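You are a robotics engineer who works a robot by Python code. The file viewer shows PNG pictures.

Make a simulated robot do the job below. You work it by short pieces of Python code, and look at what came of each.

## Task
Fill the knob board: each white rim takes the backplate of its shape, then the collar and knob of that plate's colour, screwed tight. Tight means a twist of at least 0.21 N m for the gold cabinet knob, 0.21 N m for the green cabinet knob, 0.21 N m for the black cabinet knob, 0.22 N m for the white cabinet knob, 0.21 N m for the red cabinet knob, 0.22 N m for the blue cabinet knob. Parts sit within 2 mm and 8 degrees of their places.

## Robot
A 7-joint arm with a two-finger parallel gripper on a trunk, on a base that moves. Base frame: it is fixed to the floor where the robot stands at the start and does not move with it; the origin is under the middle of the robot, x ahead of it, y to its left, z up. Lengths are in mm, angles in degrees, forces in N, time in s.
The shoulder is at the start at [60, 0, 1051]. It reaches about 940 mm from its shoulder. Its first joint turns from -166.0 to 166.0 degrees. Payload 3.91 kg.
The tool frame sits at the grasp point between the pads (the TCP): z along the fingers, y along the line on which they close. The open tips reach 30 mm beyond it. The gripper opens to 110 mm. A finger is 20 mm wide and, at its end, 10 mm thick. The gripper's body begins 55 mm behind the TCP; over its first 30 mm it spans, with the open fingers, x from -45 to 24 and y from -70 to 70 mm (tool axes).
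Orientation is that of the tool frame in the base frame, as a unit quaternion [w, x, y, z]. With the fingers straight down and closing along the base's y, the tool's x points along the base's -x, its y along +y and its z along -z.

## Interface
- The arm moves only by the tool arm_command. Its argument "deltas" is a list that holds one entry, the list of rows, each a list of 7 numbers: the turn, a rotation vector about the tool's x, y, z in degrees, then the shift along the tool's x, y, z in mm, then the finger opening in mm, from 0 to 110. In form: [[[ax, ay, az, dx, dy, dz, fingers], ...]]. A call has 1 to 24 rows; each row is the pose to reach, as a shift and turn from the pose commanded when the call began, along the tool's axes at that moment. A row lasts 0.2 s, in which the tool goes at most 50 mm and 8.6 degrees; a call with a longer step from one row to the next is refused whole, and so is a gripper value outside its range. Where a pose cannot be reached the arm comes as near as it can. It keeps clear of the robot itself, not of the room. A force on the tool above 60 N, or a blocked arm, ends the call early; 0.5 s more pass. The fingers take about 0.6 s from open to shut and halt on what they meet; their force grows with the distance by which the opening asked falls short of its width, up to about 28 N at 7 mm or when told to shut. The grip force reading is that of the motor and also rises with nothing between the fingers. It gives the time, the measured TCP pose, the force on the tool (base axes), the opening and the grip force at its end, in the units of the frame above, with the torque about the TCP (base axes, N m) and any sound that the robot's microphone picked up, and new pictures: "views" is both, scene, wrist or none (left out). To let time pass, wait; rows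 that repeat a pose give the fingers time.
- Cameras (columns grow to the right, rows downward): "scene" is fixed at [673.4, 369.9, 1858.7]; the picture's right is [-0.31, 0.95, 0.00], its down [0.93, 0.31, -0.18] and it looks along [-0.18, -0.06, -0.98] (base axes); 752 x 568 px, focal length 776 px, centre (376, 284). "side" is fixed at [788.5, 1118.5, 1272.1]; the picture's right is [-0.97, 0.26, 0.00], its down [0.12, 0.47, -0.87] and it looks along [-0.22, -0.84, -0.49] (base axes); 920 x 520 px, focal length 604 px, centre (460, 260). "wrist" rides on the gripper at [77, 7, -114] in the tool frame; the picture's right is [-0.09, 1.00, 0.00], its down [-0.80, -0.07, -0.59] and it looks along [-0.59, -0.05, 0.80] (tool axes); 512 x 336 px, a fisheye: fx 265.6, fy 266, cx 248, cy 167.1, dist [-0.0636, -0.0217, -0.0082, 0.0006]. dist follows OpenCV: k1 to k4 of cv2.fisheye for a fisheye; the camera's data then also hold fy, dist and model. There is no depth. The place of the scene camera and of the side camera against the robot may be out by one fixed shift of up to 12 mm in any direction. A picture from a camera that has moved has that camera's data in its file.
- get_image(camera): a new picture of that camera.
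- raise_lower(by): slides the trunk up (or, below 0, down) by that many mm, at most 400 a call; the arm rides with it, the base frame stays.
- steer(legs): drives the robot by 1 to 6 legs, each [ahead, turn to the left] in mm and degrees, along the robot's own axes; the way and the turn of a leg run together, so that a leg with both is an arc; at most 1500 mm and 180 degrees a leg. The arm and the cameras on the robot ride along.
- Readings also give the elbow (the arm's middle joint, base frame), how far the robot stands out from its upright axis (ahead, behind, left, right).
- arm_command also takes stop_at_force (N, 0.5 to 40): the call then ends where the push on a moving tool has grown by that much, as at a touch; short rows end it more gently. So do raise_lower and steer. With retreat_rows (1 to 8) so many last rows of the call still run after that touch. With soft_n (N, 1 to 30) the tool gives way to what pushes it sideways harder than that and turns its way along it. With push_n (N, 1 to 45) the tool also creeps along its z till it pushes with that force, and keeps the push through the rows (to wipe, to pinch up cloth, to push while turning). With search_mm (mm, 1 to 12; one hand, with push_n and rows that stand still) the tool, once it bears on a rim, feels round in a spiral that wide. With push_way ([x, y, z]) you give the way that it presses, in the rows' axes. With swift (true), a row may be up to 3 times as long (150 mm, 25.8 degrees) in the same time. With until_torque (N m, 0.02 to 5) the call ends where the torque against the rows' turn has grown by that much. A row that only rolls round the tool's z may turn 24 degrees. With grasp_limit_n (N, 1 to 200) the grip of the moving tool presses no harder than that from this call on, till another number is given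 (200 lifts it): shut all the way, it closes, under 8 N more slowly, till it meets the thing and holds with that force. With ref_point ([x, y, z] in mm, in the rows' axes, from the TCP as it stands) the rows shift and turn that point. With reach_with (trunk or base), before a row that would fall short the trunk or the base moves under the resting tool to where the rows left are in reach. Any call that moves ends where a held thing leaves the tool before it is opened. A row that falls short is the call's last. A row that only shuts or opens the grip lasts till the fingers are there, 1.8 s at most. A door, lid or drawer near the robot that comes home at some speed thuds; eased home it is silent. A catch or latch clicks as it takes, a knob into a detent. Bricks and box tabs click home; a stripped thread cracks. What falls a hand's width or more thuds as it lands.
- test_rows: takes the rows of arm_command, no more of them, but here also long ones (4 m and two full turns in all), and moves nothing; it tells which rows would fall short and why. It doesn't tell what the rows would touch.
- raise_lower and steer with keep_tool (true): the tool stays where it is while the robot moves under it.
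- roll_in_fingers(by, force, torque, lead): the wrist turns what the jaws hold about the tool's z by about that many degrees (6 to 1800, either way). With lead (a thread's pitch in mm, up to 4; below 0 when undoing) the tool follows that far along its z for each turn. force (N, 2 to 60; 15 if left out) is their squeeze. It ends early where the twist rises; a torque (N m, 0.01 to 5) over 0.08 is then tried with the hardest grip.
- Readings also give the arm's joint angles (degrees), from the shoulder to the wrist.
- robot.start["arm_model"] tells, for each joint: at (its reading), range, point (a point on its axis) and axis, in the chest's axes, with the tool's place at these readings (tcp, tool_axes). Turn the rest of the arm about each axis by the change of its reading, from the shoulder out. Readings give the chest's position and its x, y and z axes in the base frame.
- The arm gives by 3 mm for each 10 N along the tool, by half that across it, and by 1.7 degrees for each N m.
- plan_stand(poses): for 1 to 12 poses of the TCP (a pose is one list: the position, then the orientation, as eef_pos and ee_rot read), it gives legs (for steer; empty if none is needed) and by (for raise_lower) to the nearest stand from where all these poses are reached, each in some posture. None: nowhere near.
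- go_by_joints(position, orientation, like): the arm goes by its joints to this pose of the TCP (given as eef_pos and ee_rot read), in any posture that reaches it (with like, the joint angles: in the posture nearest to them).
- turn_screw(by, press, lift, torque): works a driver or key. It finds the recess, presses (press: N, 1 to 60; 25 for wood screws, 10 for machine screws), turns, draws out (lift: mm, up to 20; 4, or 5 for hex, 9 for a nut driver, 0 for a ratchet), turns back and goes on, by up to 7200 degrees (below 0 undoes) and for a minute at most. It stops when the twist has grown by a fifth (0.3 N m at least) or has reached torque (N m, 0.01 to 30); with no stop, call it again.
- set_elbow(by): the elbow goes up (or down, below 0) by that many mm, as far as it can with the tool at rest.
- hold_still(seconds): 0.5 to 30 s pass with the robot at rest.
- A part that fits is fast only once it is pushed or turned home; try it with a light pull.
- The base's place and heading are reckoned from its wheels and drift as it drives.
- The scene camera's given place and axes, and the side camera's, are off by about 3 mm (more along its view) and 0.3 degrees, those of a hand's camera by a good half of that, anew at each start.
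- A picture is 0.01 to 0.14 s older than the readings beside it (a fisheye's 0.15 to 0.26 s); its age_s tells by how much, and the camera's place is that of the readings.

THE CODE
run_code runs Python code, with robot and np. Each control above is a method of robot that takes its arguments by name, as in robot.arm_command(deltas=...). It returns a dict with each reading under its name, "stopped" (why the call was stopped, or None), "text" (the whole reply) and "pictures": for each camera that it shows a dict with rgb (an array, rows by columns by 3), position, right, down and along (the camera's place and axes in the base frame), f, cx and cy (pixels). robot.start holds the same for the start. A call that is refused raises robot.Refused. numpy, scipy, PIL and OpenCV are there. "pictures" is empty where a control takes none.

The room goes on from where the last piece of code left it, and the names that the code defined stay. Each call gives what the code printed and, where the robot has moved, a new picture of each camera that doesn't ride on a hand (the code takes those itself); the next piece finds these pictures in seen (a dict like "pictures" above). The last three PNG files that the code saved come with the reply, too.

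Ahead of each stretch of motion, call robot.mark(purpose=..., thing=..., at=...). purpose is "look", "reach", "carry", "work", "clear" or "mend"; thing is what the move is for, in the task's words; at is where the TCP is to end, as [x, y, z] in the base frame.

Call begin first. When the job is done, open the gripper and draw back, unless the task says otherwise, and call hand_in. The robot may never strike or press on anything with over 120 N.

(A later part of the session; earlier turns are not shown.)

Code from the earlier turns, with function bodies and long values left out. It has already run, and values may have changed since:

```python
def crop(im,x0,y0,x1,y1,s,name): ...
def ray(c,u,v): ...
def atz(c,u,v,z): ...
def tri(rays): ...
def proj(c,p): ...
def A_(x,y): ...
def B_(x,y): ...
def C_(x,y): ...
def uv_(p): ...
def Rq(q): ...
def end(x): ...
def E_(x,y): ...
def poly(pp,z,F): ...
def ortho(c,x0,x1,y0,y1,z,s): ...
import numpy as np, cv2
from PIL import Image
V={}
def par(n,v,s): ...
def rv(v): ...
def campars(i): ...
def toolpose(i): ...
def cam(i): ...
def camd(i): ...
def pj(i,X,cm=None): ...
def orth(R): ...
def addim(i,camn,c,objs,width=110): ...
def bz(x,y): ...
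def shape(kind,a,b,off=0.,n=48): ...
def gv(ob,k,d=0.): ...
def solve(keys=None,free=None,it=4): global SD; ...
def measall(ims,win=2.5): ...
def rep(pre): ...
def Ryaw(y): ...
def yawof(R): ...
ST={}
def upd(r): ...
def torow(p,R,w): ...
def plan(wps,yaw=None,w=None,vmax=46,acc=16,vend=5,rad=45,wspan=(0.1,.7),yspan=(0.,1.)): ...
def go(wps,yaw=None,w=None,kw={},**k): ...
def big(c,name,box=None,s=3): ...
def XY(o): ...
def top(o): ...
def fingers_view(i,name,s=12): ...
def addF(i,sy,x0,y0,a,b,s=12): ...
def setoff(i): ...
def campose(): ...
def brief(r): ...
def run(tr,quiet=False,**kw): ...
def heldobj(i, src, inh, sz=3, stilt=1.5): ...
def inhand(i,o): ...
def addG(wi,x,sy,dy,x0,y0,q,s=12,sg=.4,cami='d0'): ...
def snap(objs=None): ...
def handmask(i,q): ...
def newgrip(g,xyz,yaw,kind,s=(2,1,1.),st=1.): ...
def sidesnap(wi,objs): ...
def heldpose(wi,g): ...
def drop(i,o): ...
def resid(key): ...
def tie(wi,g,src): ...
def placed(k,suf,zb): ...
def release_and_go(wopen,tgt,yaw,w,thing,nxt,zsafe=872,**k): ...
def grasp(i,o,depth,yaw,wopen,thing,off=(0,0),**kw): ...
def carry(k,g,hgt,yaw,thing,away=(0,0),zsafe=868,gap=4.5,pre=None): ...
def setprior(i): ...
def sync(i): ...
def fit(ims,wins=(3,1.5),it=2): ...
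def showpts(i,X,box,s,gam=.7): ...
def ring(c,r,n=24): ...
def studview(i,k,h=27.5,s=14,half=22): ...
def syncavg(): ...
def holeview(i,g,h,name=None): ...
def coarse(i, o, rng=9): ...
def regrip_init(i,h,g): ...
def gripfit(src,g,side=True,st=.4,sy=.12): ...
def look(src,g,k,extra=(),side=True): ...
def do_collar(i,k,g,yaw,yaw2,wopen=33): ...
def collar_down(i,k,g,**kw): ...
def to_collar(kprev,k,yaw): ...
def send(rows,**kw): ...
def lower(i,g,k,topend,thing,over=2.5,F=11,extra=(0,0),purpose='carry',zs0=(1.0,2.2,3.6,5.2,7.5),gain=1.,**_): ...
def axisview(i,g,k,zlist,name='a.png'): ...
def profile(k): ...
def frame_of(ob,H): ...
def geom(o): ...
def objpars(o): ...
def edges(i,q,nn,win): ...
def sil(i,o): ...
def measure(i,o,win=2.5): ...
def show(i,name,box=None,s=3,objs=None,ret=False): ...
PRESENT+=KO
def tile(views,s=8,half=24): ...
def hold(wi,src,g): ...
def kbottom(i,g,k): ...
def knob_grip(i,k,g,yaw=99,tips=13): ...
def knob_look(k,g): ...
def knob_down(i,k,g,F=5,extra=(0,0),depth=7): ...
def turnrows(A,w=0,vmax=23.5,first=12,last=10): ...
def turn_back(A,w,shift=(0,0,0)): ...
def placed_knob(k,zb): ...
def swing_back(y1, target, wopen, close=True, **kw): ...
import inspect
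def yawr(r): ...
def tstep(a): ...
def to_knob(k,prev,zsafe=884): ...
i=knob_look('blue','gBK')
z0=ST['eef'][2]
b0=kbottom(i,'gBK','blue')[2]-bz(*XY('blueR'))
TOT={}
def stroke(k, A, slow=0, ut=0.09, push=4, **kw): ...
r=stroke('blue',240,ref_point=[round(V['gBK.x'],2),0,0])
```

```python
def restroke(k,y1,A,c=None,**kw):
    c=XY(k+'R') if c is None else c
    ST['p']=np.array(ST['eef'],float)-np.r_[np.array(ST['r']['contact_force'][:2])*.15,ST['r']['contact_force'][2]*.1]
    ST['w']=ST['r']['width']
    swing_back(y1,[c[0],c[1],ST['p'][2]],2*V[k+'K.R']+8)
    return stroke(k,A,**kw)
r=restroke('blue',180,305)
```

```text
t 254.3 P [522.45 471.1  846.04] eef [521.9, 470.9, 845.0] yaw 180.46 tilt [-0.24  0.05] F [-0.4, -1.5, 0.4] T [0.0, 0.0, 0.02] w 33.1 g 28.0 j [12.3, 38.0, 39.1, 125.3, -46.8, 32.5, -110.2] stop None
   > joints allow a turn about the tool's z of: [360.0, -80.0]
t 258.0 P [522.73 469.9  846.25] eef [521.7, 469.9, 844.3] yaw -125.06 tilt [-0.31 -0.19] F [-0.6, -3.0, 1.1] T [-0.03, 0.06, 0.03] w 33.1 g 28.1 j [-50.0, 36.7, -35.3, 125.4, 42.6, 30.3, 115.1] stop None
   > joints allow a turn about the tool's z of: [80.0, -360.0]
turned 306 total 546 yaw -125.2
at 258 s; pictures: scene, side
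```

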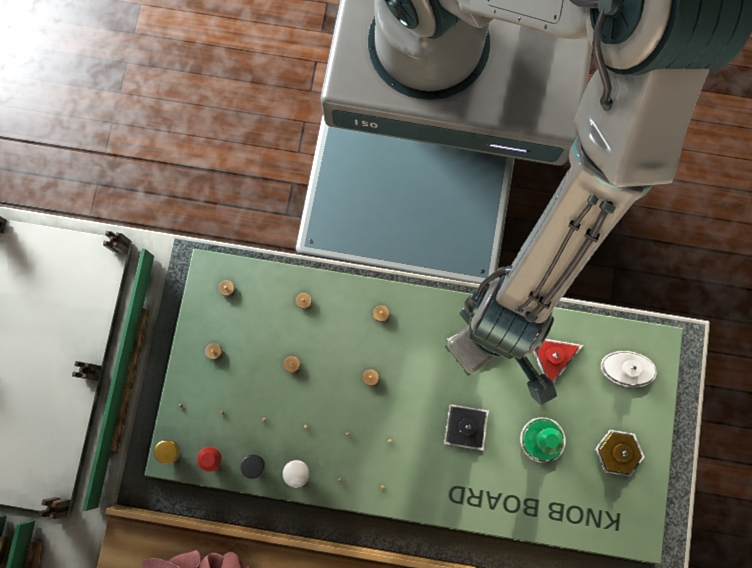

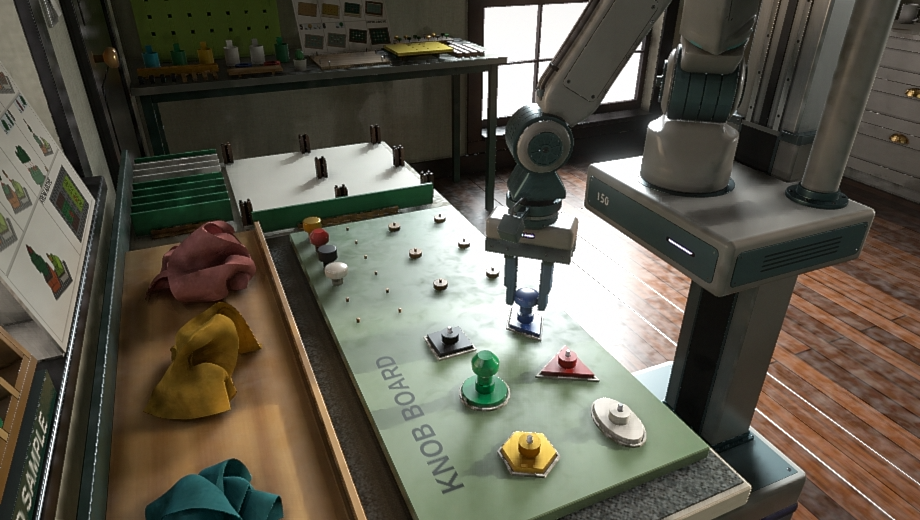

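```python
Z0={'blue':847.9}
def restroke(k,y1,A,c=None,**kw):
    c=XY(k+'R') if c is None else c
    ST['p']=np.array(ST['eef'],float)-np.array(ST['r']['contact_force'])*[.15,.15,.3]
    ST['w']=ST['r']['width']
    swing_back(y1,[c[0],c[1],Z0[k]-TOT[k]/360-.3],2*V[k+'K.R']+8)
    return stroke(k,A,**kw)
r=restroke('blue',180,305)
if not r['stopped']: r=restroke('blue',180,305)
```

```text
t 263.0 P [521.24 471.19 843.57] eef [520.6, 471.6, 845.5] yaw 180.77 tilt [0.06 0.34] F [-1.0, 0.6, 1.7] T [-0.03, -0.01, 0.0] w 33.2 g 28.1 j [13.2, 38.5, 40.0, 125.2, -47.1, 32.8, -110.4] stop None
   > joints allow a turn about the tool's z of: [360.0, -80.0]
t 266.9 P [521.26 471.3  844.36] eef [522.3, 470.9, 843.0] yaw -125.07 tilt [ 0.04 -0.11] F [1.5, -1.8, 3.9] T [-0.16, -0.11, -0.04] w 33.2 g 28.1 j [-49.1, 36.5, -34.4, 125.5, 42.7, 29.9, 114.8] stop None
   > joints allow a turn about the tool's z of: [80.0, -360.0]
turned 306 total 852 yaw -124.9
t 271.5 P [520.26 471.18 846.26] eef [520.4, 470.8, 845.6] yaw 180.71 tilt [0.07 0.49] F [-0.4, 1.6, 0.7] T [0.07, -0.01, 0.03] w 33.5 g 27.7 j [13.5, 38.4, 40.3, 125.4, -47.0, 32.9, -110.4] stop None
   > joints allow a turn about the tool's z of: [360.0, -80.0]
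t 275.2 P [520.07 469.74 845.64] eef [518.9, 468.3, 845.0] yaw -124.43 tilt [ 0.09 -0.09] F [-1.5, -2.0, 2.8] T [-0.18, -0.12, 0.05] w 33.5 g 27.8 j [-48.8, 36.1, -34.1, 125.7, 42.0, 29.7, 114.6] stop None
   > joints allow a turn about the tool's z of: [80.0, -360.0]
turned 305 total 1157 yaw -124.3
at 275 s; pictures: scene, side
```

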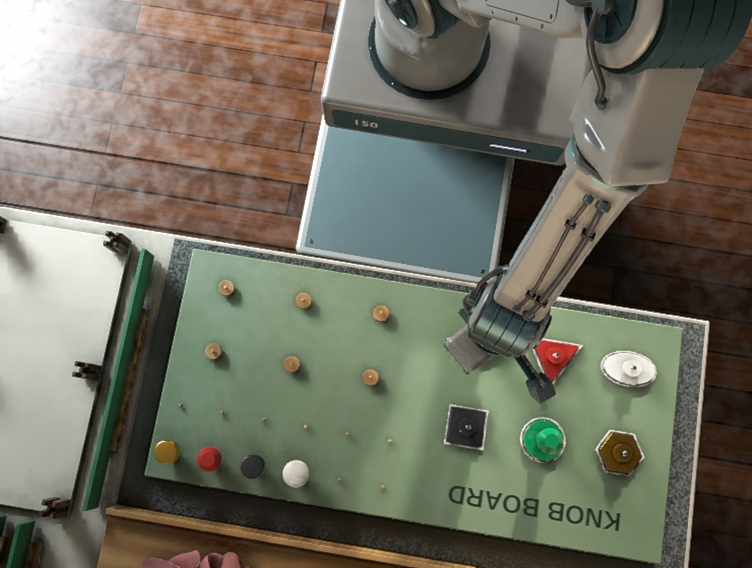

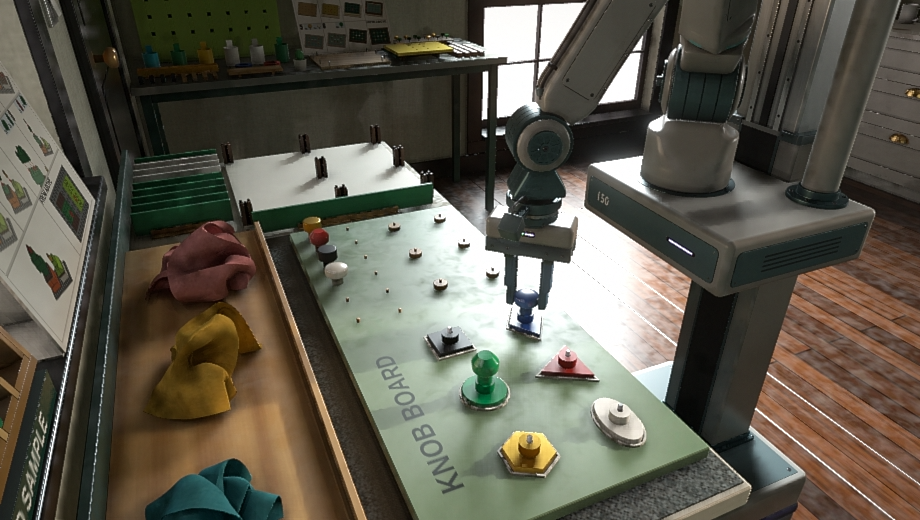

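```python
i=snap([])
c=XY('blueR');zb=bz(*c)
X=[(ring([*c,zb+19.9+17.2],16.9,60),(255,0,0)),(ring([*c,zb+19.9+27.3],16.9,60),(255,255,0)),(ring([*c,zb+19],11,40),(0,255,255))]
qw=pj(i,np.array([*c,zb+35]))[0].astype(int)
di=sidesnap(i,[]);q=pj('d0',np.array([*c,zb+30]))[0].astype(int)
Image.fromarray(np.hstack([showpts(i,X,(qw[0]-50,qw[1]-50,qw[0]+50,qw[1]+50),7),showpts(di,X,(q[0]-25,q[1]-25,q[0]+25,q[1]+25),14)])).save('c.png')
print(toolpose(i)[0])
```

```text
[520.06983494 469.73851994 845.63727049]
at 275 s; pictures: c.png
```

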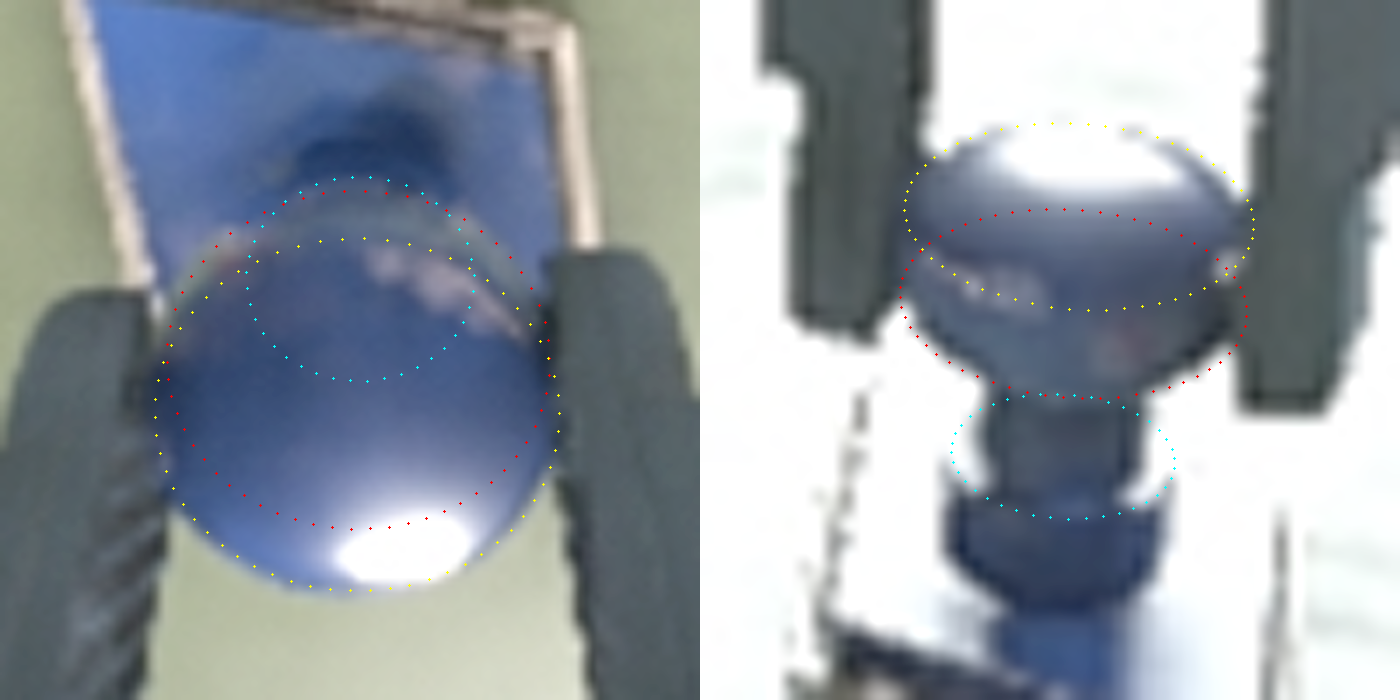

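```python
def restroke(k,y1,A,c=None,**kw):
    c=XY(k+'R') if c is None else c
    ST['p']=(np.array(ST['eef'],float)+ST['p'])/2-np.array(ST['r']['contact_force'])*[.15,.15,.3]
    ST['w']=ST['r']['width']
    swing_back(y1,[c[0],c[1],Z0[k]-TOT[k]/360-.3],2*V[k+'K.R']+8)
    return stroke(k,A,**kw)
r=restroke('blue',185,315,slow=110,ut=.17)
```

```text
t 279.8 P [522.33 470.45 843.53] eef [521.3, 471.1, 843.3] yaw 185.32 tilt [-0.34  0.61] F [-1.8, -1.4, -0.3] T [-0.24, -0.01, 0.0] w 33.3 g 28.2 j [14.1, 39.5, 41.3, 124.9, -48.5, 34.0, -113.8] stop None
   > joints allow a turn about the tool's z of: [360.0, -70.0]
t 285.1 P [521.15 470.49 843.05] eef [521.7, 470.3, 842.1] yaw -104.03 tilt [-0.24  0.09] F [0.0, -0.5, 0.9] T [-0.04, 0.1, -0.13] w 33.3 g 28.2 j [-45.0, 35.2, -29.3, 125.2, 36.3, 28.1, 99.5] stop stopped in row 21: the torque grew by the amount asked; the commanded pose is now the measured one
   > joints allow a turn about the tool's z of: [100.0, -360.0]
   > stopped in row 21: the torque grew by the amount asked; the commanded pose is now the measured one
turned 289 total 1446 yaw -104.0
at 285 s; pictures: scene, side
```

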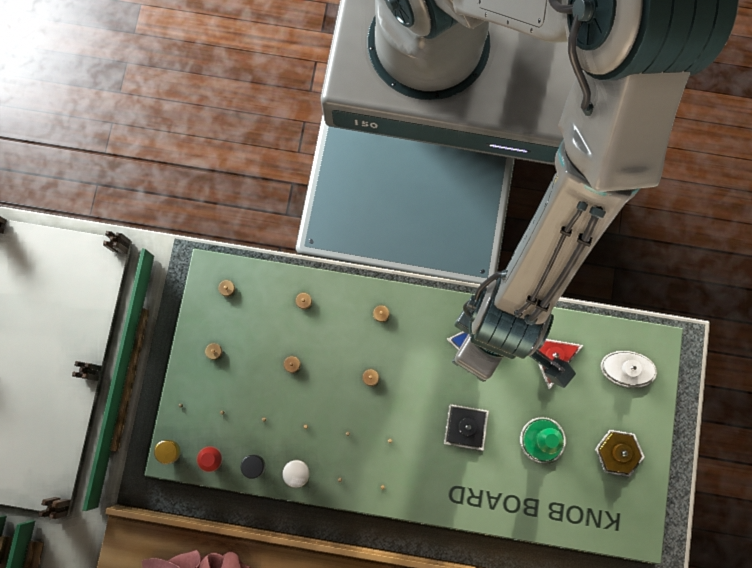

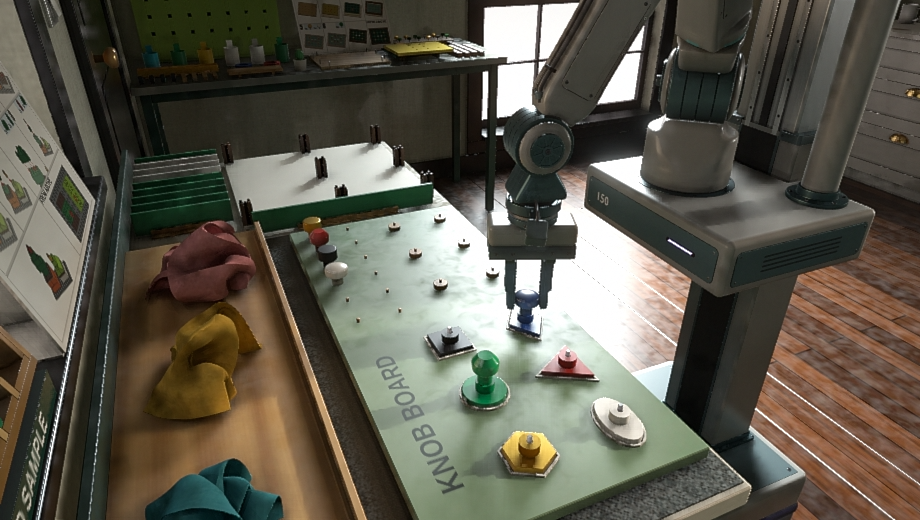

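```python
def tslow(a,step=2.5):
    from scipy.spatial.transform import Rotation as Rot
    n=int(np.ceil(a/step));rows=[[0,0,round(a*(j+1)/n,2),0,0,0,0] for j in range(n)]
    r=robot.arm_command(deltas=[rows]);upd(r);ST['wc']=0;campose()
    print('t',r['time'],'step',a,'yaw %.2f'%yawr(r),'T',r['ft_torque'],'F',r['contact_force'],r['stopped'],[l for l in r['text'].split('\n') if 'sound' in l or 'hear' in l or 'crack' in l])
    return r['ft_torque'][2]
def tighten(a=11,goal=.29):
    T=tslow(a);n=0
    while T<goal and n<3:
        T=tslow(float(np.clip((goal+.03-T)/.011,3,6)));n+=1
    return T
tighten(11)
```

```text
t 286.4 step 11 yaw -114.34 T [0.02, -0.01, 0.33] F [0.2, -1.0, -0.4] None []
at 286 s; pictures: scene, side
```

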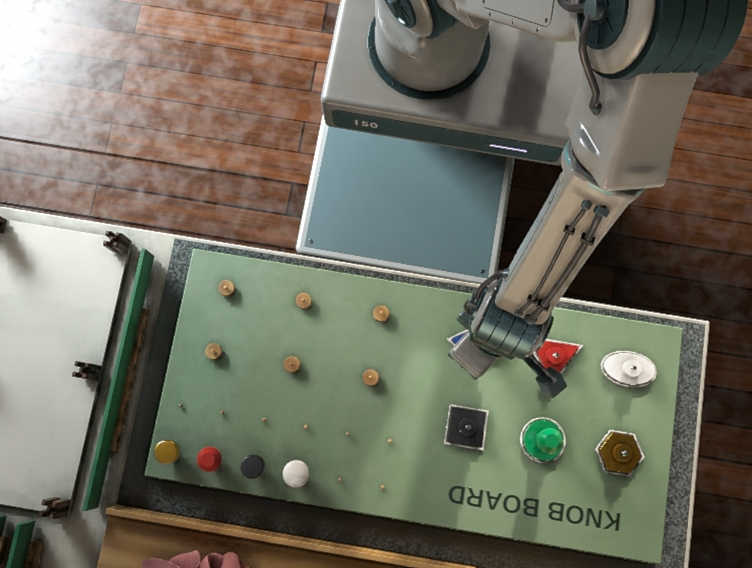

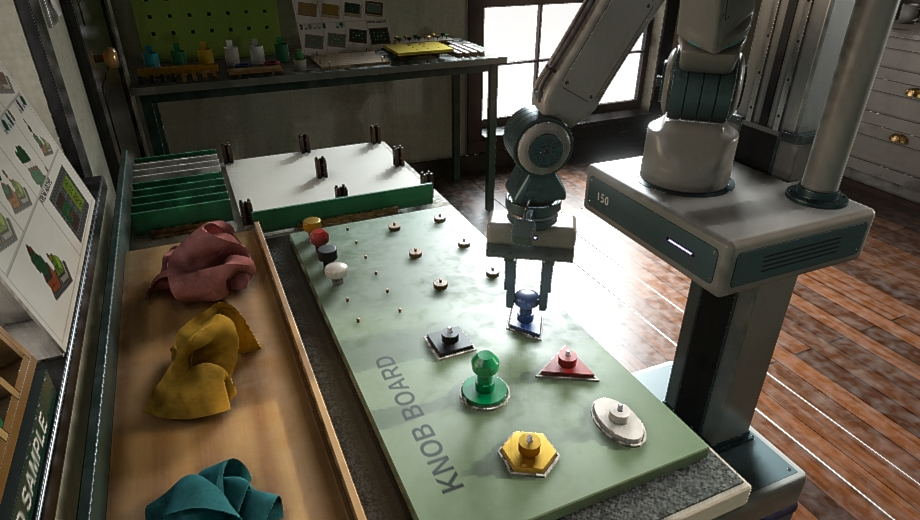

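```python
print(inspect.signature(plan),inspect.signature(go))
PRESENT+= [o for o in placed_knob('blue',19.0) if o not in PRESENT]
ST['p']=(ST['p']+ST['eef'])/2
k='white';tgt=[*XY(k+'K'),top(k+'K')+40];p=ST['p'].copy()
tr=plan([[p[0],p[1],890],[tgt[0],tgt[1],888],tgt],yaw=ST['yaw'],w=48,rad=35)
print(ST['yaw'],len(tr))
for t in tr: print(np.round(t[0],1),round(t[1],1),round(t[2],1))
```

```text
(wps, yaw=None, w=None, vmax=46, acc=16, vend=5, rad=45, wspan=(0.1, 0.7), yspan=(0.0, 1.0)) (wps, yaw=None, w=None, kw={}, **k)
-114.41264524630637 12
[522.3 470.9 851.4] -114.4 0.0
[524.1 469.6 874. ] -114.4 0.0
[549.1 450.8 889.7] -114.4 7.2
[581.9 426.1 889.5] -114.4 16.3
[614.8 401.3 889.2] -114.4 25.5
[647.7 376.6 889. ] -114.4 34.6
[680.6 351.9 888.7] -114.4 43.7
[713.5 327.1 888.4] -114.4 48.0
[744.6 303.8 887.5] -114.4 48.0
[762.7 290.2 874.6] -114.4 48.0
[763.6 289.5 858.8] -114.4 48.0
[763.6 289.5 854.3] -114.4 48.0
at 286 s; pictures: none, as the robot has not moved
```

```python
def to_knob(k,prev,zsafe=884,yaw=99):
    tgt=[*XY(k+'K'),top(k+'K')+40];p=ST['p'].copy();w=2*V[k+'K.R']+14;wo=max(ST['r']['width']+12,w)
    robot.mark(purpose='clear',thing=prev+' cabinet knob',at=[round(x) for x in p])
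    r=robot.arm_command(deltas=[[[0,0,0,0,0,0,float(wo)]]]);ST['wc']=wo;ST['w']=wo
    print('opened',r['width'],r['contact_force'],r['stopped'],[l for l in r['text'].split('\n') if 'sound' in l or 'hear' in l])
    robot.mark(purpose='reach',thing=k+' cabinet knob',at=[round(x) for x in tgt])
    y0=ST['yaw'];A=yaw-y0
    for vmax in (46,40,35,30,26,22):
        tr=plan([[p[0],p[1],zsafe+6],[tgt[0],tgt[1],zsafe+4],tgt],yaw=y0,w=wo,rad=35,vmax=vmax)
        n=len(tr);v=np.ones(n);v[0]=.3;v[1]=.7;v[-1]=.1;v[-2]=.4;v[-3]=.8
        if abs(A)/v.sum()<=19: break
    u=np.cumsum(v)/v.sum()
    tr=[(t[0],y0+A*u[j],wo if j<2 else w) for j,t in enumerate(tr)]
    try: r=run(tr)
    except robot.Refused as e:
        print('refused',e)
        r=go([[p[0],p[1],zsafe+6],[tgt[0],tgt[1],zsafe+4],tgt],yaw=yaw,w=w,yspan=(.05,.95),wspan=(.25,.7),rad=35)
    i=snap();fit([i]);rep(k+'K');rep(i)
    q=pj(i,np.array([*XY(k+'K'),top(k+'K')-15]))[0].astype(int)
    show(i,'b.png',(q[0]-90,q[1]-70,q[0]+90,q[1]+70),6)
    return i
i=to_knob('white','blue')
```

```text
opened 48.0 [1.1, 0.0, -0.7] None []
refused row 2 steps farther than a row can; nothing moved
t 294.5 P [761.99 287.8  855.19] eef [760.1, 287.0, 853.7] yaw 98.27 tilt [ 0.59 -0.12] F [-0.2, -0.1, -0.1] T [0.02, 0.03, -0.01] w 48.0 g 0.1 j [17.8, 50.4, 16.2, 83.8, -16.2, 48.0, -86.5] stop None
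   > joints allow a turn about the tool's z of: [310.0, -110.0]
whiteK.za 15.00(2.50), whiteK.zb 17.38(0.27), whiteK.zc 27.17(0.23), whiteK.H 32.61(1.56), whiteK.rt 10.87(1.94), whiteK.ra 10.00(2.50), whiteK.R 17.21(0.05), whiteK.rs 8.83(0.24), whiteK.x 763.64(0.16), whiteK.y 289.50(0.15)
w53.x -1.01(0.20), w53.y -0.90(0.23), w53.z -0.64(0.36), w53.a 0.00(0.12), w53.b 0.02(0.12), w53.c -0.01(0.14)
at 295 s; pictures: scene, side, b.png
```

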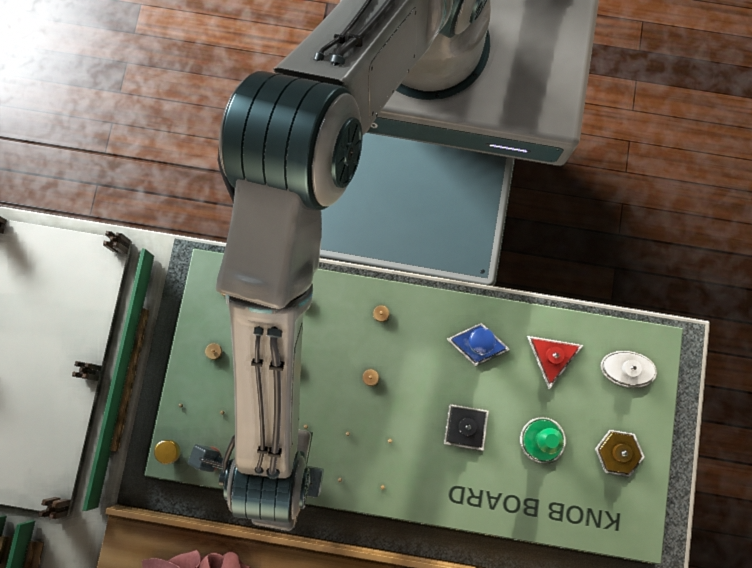

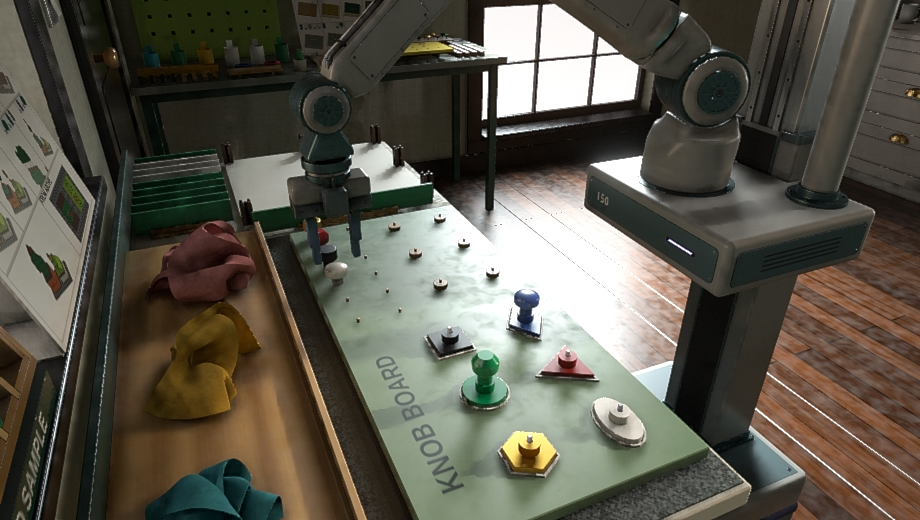

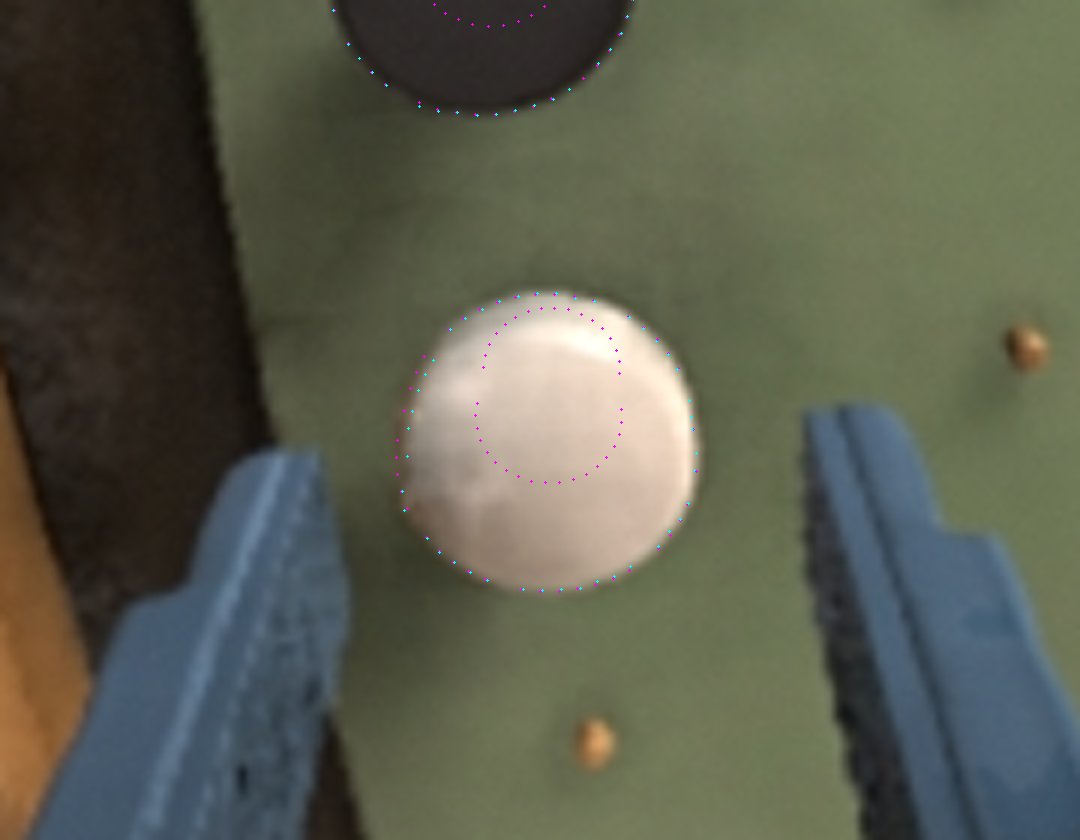

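```python
r,i=knob_grip(i,'white','gWK')
```

```text
target [763.6 289.5 824.8] 6
t 296.2 P [763.99 288.75 823.8 ] eef [763.4, 289.6, 822.2] yaw 99.16 tilt [-0.6   0.09] F [0.3, -0.6, -0.3] T [-0.04, 0.02, -0.01] w 33.2 g 27.9 j [16.4, 53.7, 15.0, 82.8, -17.8, 45.9, -85.9] stop None
   > joints allow a turn about the tool's z of: [310.0, -110.0]
gWK.x -0.55(0.27), gWK.y 0.08(0.11), gWK.z 8.62(1.10), gWK.yaw 0.00(0.00), gWK.rx 0.35(0.48), gWK.ry 0.03(0.55)
w54.x -0.29(0.23), w54.y 0.46(0.20), w54.z -0.78(0.37), w54.a 0.00(0.12), w54.b 0.01(0.12), w54.c 0.04(0.16)
at 296 s; pictures: scene, side, c.png
```

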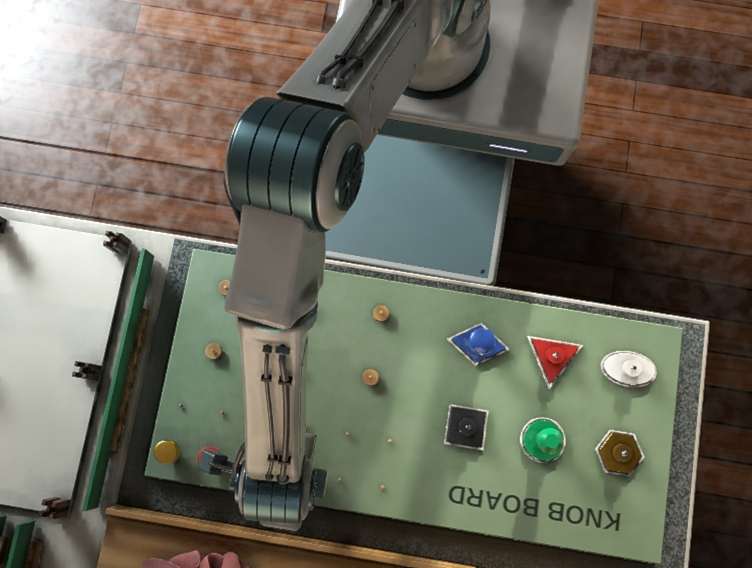

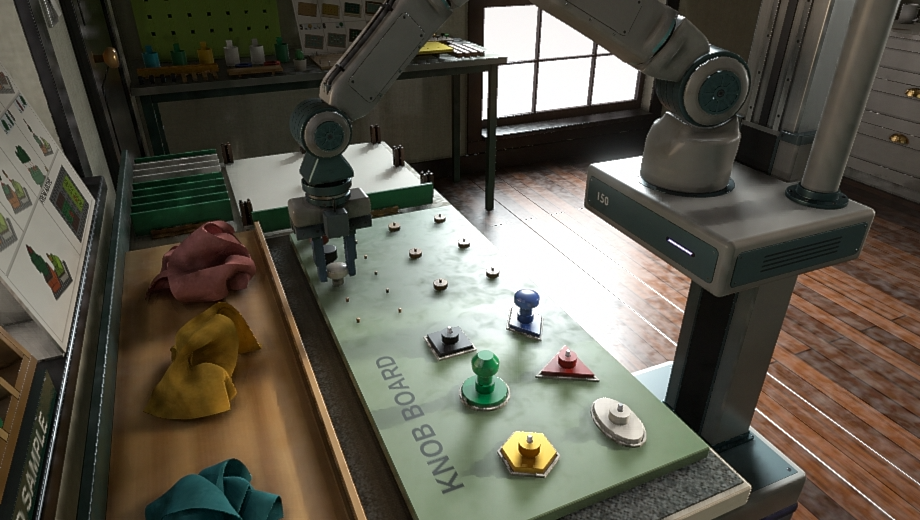

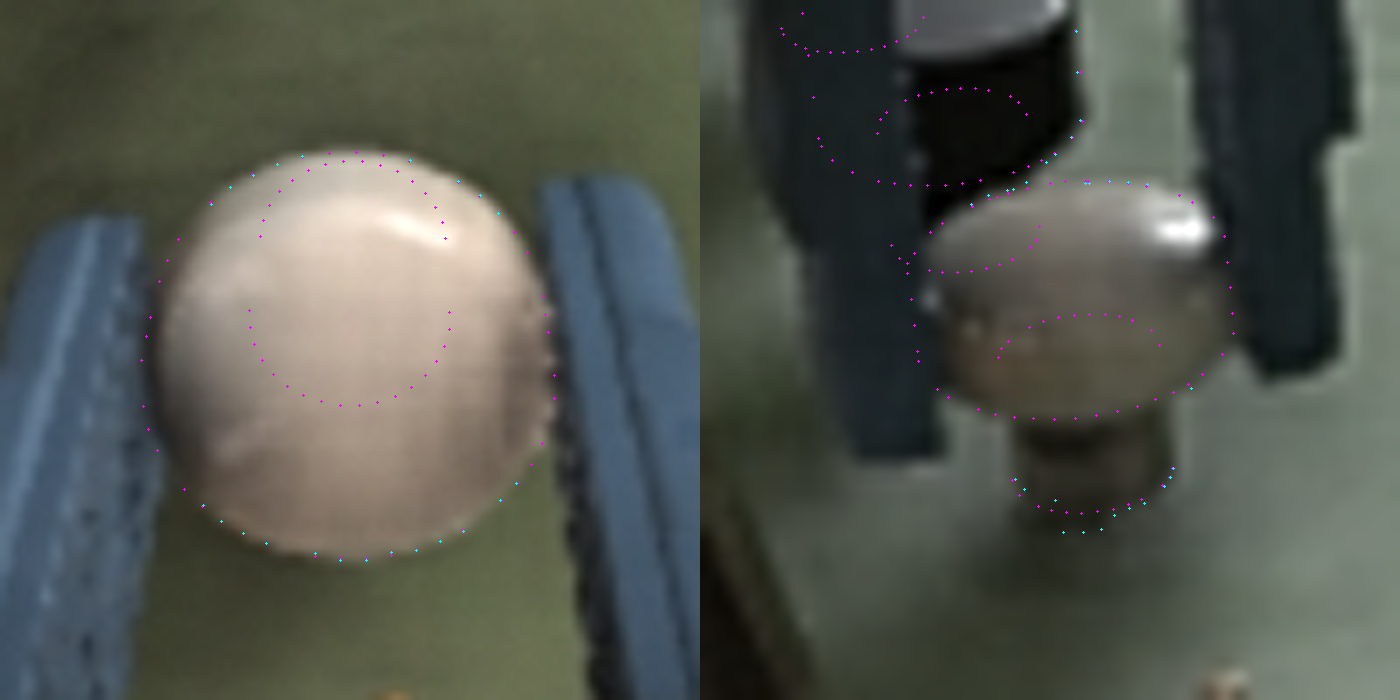

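```python
r=carry('white','gWK',V['whiteK.H'],100,'white cabinet knob',gap=3.0,zsafe=895)
i=knob_look('white','gWK')
```

```text
rows 17 target [489.7 677.8 854.1]
t 299.9 P [491.3  676.95 855.55] eef [490.0, 678.7, 855.4] yaw 100.11 tilt [ 0.56 -0.01] F [-0.6, 0.4, -0.4] T [0.0, -0.01, -0.03] w 33.2 g 27.7 j [-30.4, 41.0, 16.3, 103.4, -17.0, 37.6, -35.6] stop None
   > joints allow a turn about the tool's z of: [270.0, -170.0]
gWK.x -0.63(0.22), gWK.y 0.08(0.10), gWK.z 8.79(1.09), gWK.yaw 0.00(0.00), gWK.rx 0.26(0.44), gWK.ry -0.01(0.52)
w55.x -0.39(0.21), w55.y 1.17(0.25), w55.z 0.58(0.28), w55.a 0.06(0.11), w55.b -0.14(0.10), w55.c -0.01(0.10)
stud [489.49 678.28] collar [489.42 678.77] to stud [-1.2  -0.88] tool [ 0.65  1.33 -0.01] bottom over board 32.5
at 300 s; pictures: scene, side, b.png, c.png
```

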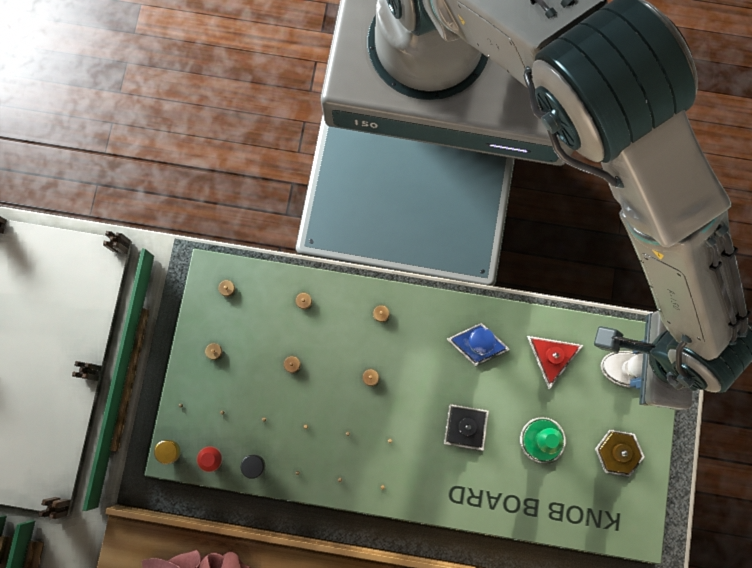

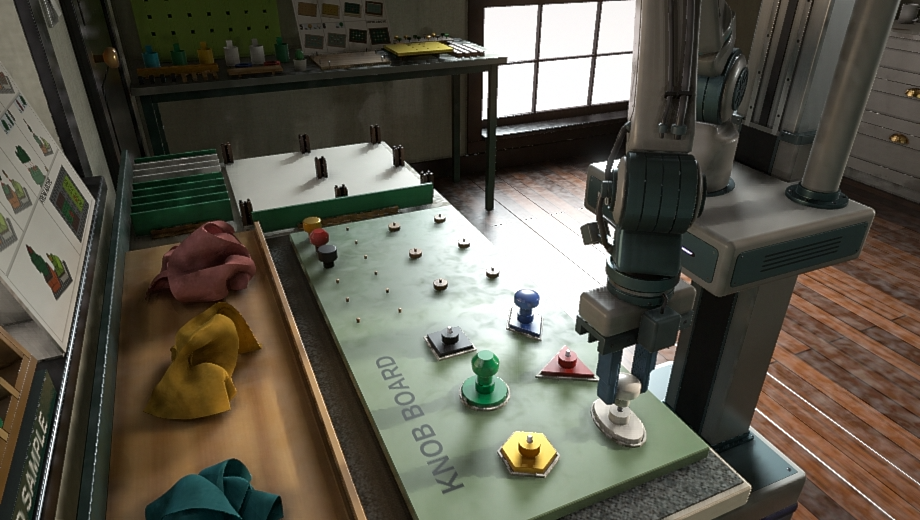

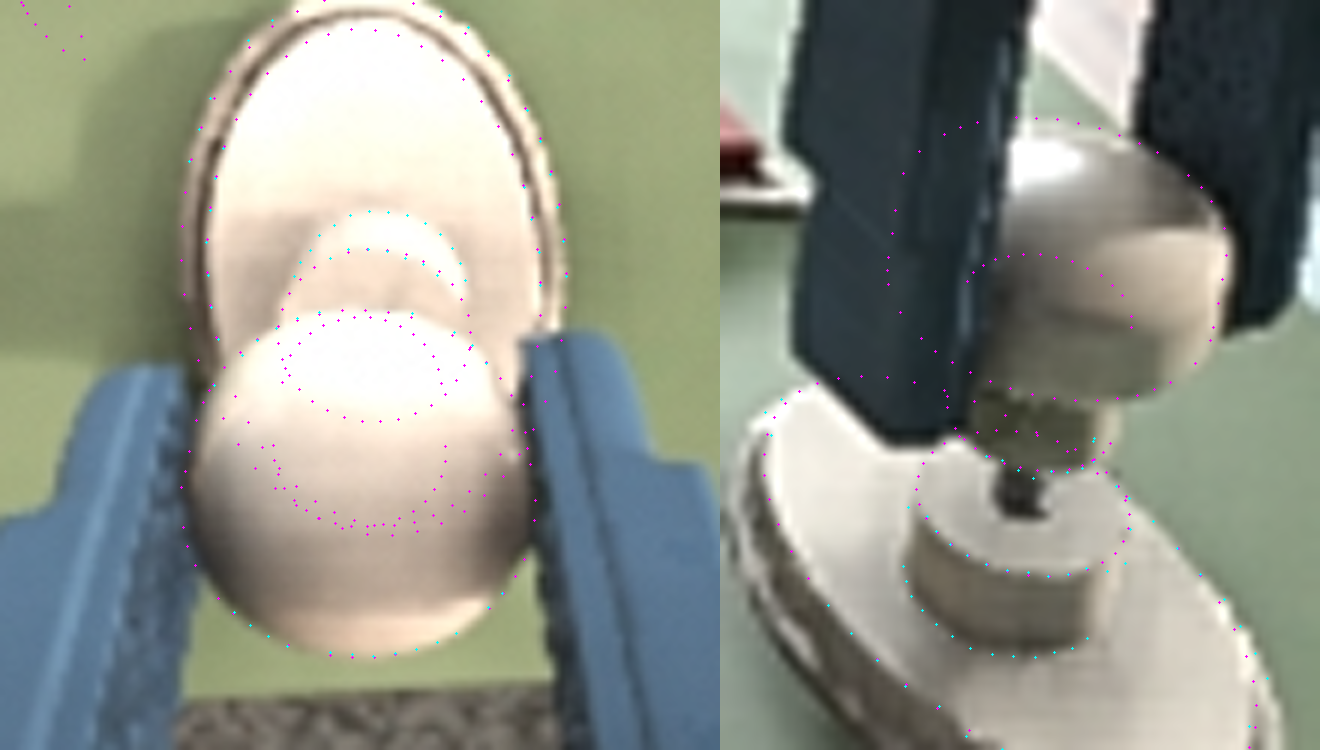

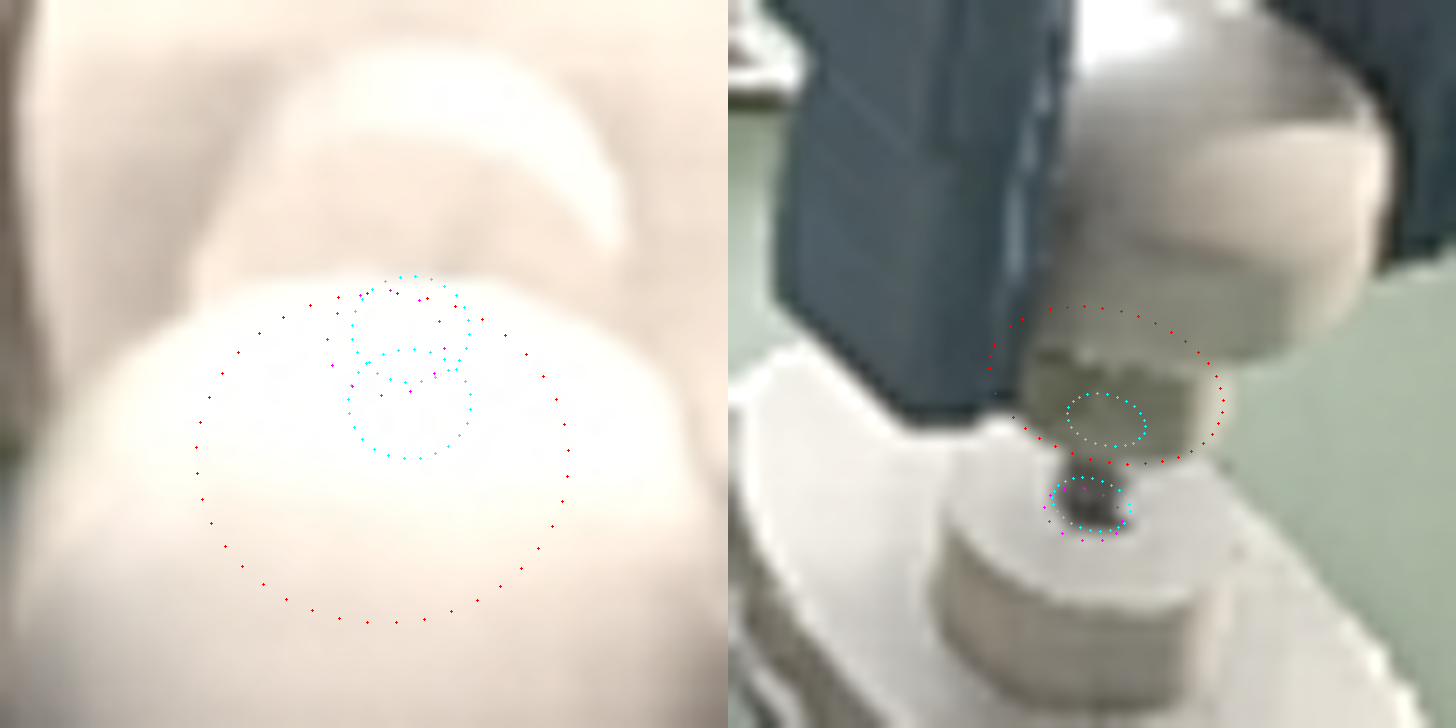

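```python
def kdown(i,k,g,**kw):
    z0=(ST['eef'][2]+toolpose(i)[0][2])/2;b0=kbottom(i,g,k)[2]-bz(*XY(k+'R'));zt=toolpose(i)[0][2]
    r=knob_down(i,k,g,**kw);z1=(r['eef_pos'][2]+ST['p'][2])/2
    Z0[k]=z1;print('bottom now %.1f'%(b0-(zt-z1)));return r
r=kdown(i,'white','gWK')
```

```text
t 302.3 P [490.06 676.27 848.2 ] eef [488.6, 676.8, 846.5] yaw 100.12 tilt [ 0.52 -0.05] F [-0.5, 0.7, 0.3] T [0.0, 0.05, 0.01] w 33.2 g 27.8 j [-30.6, 41.8, 16.0, 103.8, -17.4, 36.4, -35.3] stop stopped in row 9: the force on the tool changed by as much as was asked; the commanded pose now lies on the row's line, as far along as the tool got
   > joints allow a turn about the tool's z of: [270.0, -170.0]
   > stopped in row 9: the force on the tool changed by as much as was asked; the commanded pose now lies on the row's line, as far along as the tool got
bottom now 23.8
at 302 s; pictures: scene, side
```

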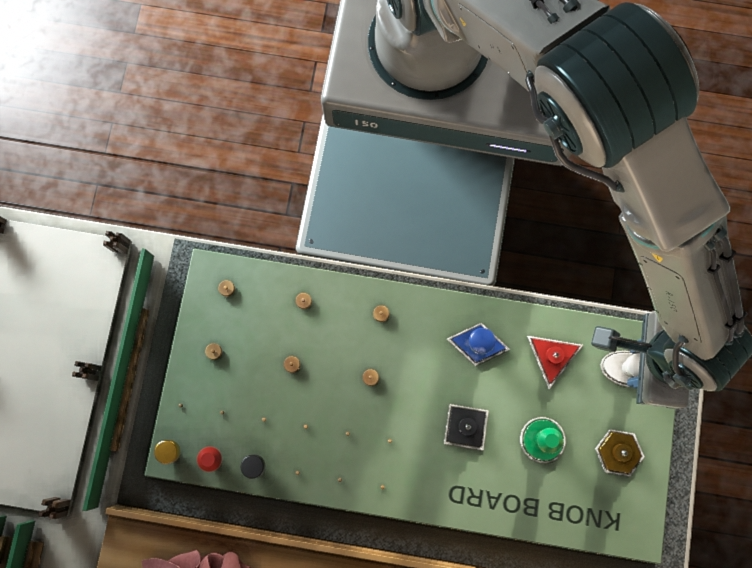

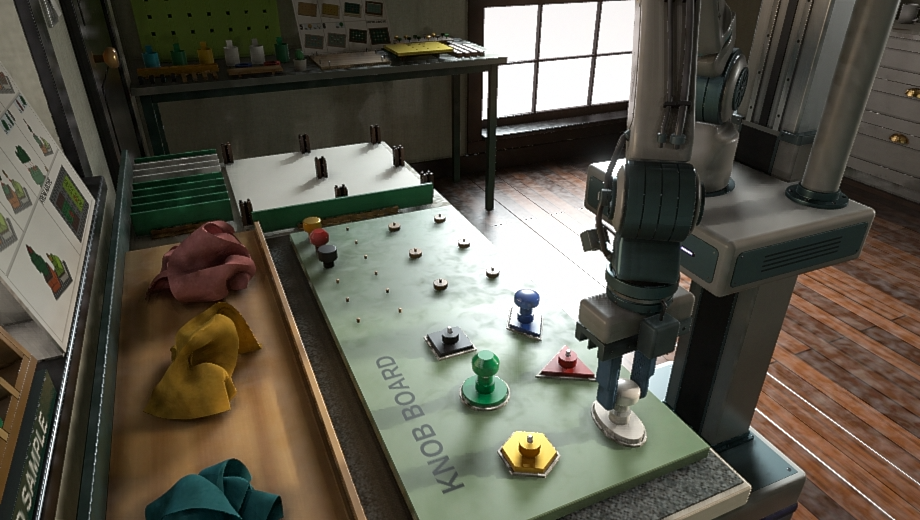

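```python
robot.mark(purpose='work',thing='white cabinet knob',at=[489,678,843])
r=stroke('white',215,ref_point=[round(V['gWK.x'],2),0,0])
if not r['stopped']: r=restroke('white',218,333)
```

```text
t 304.9 P [490.52 678.55 847.31] eef [488.3, 679.1, 846.7] yaw -115.54 tilt [ 0.52 -0.14] F [-1.1, 1.5, 4.0] T [-0.04, -0.02, 0.01] w 33.2 g 28.0 j [-69.0, 46.8, -35.7, 103.5, 39.6, 42.3, 135.1] stop None
   > joints allow a turn about the tool's z of: [50.0, -360.0]
turned 215 total 215 yaw -115.4
t 310.3 P [490.25 677.75 846.88] eef [489.9, 678.8, 845.2] yaw 218.66 tilt [-0.21 -0.07] F [-1.5, 1.7, 0.4] T [0.01, -0.01, -0.04] w 33.3 g 28.3 j [-11.2, 50.6, 44.3, 103.3, -47.9, 47.0, -130.6] stop None
   > joints allow a turn about the tool's z of: [360.0, -50.0]
t 314.2 P [490.19 678.19 845.59] eef [489.1, 677.1, 844.5] yaw -114.95 tilt [-0.12 -0.08] F [-2.3, 1.8, 4.5] T [0.01, 0.0, 0.04] w 33.3 g 27.6 j [-68.0, 46.6, -34.2, 103.3, 37.6, 42.0, 136.2] stop None
   > joints allow a turn about the tool's z of: [50.0, -360.0]
turned 334 total 549 yaw -114.9
at 314 s; pictures: scene, side
```

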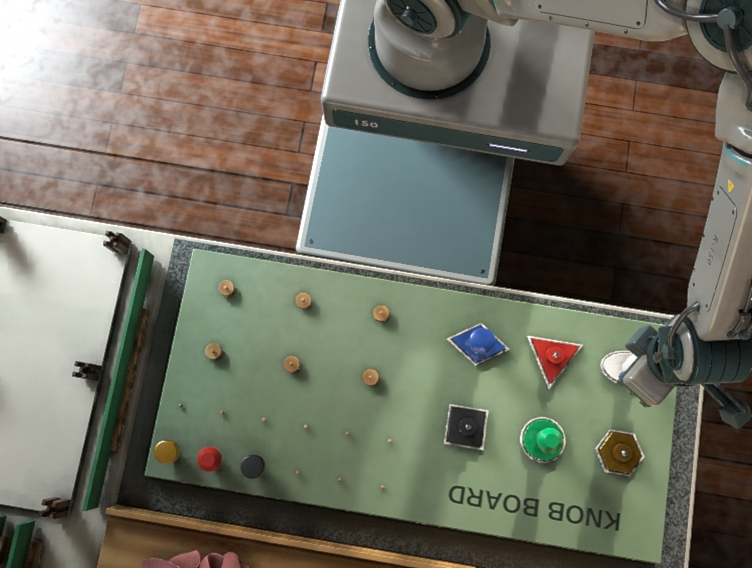

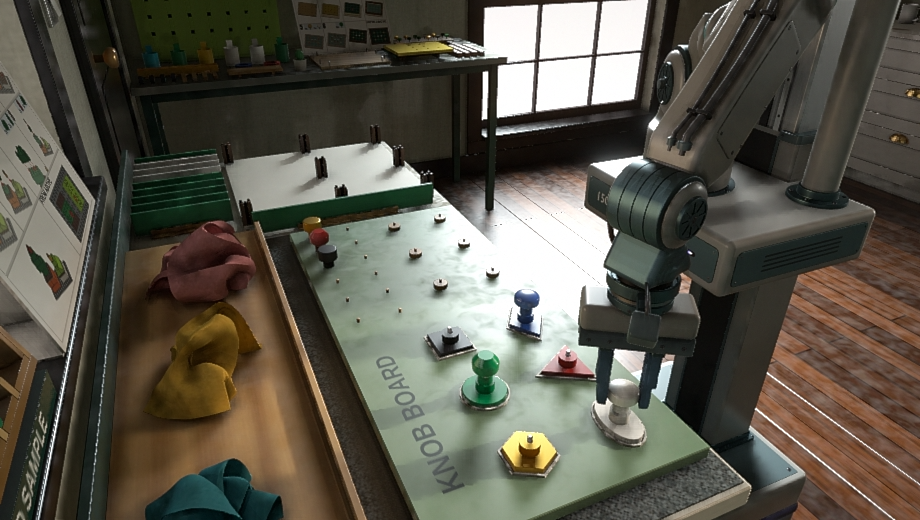

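```python
for _ in range(2):
    if not r['stopped']: r=restroke('white',218,333)
if not r['stopped']:
    A=1475-TOT['white'];r=restroke('white',218,A,slow=100,ut=.17)
```

```text
t 319.5 P [489.93 679.03 845.61] eef [489.1, 677.3, 844.3] yaw 218.48 tilt [-0.02  0.17] F [0.8, -0.3, 0.1] T [0.02, 0.04, 0.02] w 32.9 g 27.8 j [-10.3, 51.4, 45.6, 103.3, -48.9, 47.4, -129.9] stop None
   > joints allow a turn about the tool's z of: [360.0, -50.0]
t 323.4 P [490.51 678.91 846.09] eef [489.8, 678.0, 843.1] yaw -115.01 tilt [-0.03 -0.08] F [-0.4, -3.2, 2.3] T [-0.04, 0.02, 0.03] w 32.9 g 28.2 j [-67.4, 46.4, -33.2, 103.3, 36.9, 41.5, 136.7] stop None
   > joints allow a turn about the tool's z of: [50.0, -360.0]
turned 333 total 882 yaw -114.9
t 328.8 P [488.73 677.08 843.46] eef [487.8, 678.7, 844.5] yaw 218.64 tilt [-0.41  0.13] F [-0.5, -0.6, 0.0] T [-0.01, 0.02, 0.04] w 33.1 g 27.8 j [-10.1, 51.7, 46.0, 103.4, -49.7, 47.9, -129.3] stop None
   > joints allow a turn about the tool's z of: [360.0, -50.0]
t 332.7 P [490.47 676.35 842.84] eef [489.1, 676.6, 842.8] yaw -114.49 tilt [-0.04 -0.  ] F [-0.8, -2.3, 4.7] T [-0.01, -0.21, 0.02] w 33.1 g 27.8 j [-66.9, 46.3, -32.6, 103.6, 36.4, 40.9, 136.6] stop None
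   > joints allow a turn about the tool's z of: [50.0, -360.0]
turned 333 total 1215 yaw -114.4
t 337.8 P [489.84 678.02 843.72] eef [488.2, 676.4, 840.7] yaw 217.95 tilt [-0.28  0.27] F [2.0, -2.5, 0.4] T [-0.04, -0.07, 0.02] w 33.1 g 27.3 j [-10.1, 52.1, 46.2, 103.0, -49.8, 48.1, -128.6] stop None
   > joints allow a turn about the tool's z of: [360.0, -50.0]
t 342.2 P [490.13 678.59 842.95] eef [490.0, 678.0, 841.8] yaw -18.17 tilt [ 0.14 -0.1 ] F [0.5, -0.6, 1.2] T [-0.08, 0.0, -0.14] w 33.1 g 28.0 j [-49.9, 41.8, -9.3, 103.3, 10.8, 35.7, 60.3] stop stopped in row 18: the torque grew by the amount asked; the commanded pose is now the measured one
   > joints allow a turn about the tool's z of: [150.0, -290.0]
   > stopped in row 18: the torque grew by the amount asked; the commanded pose is now the measured one
turned 236 total 1452 yaw -18.2
at 342 s; pictures: scene, side
```

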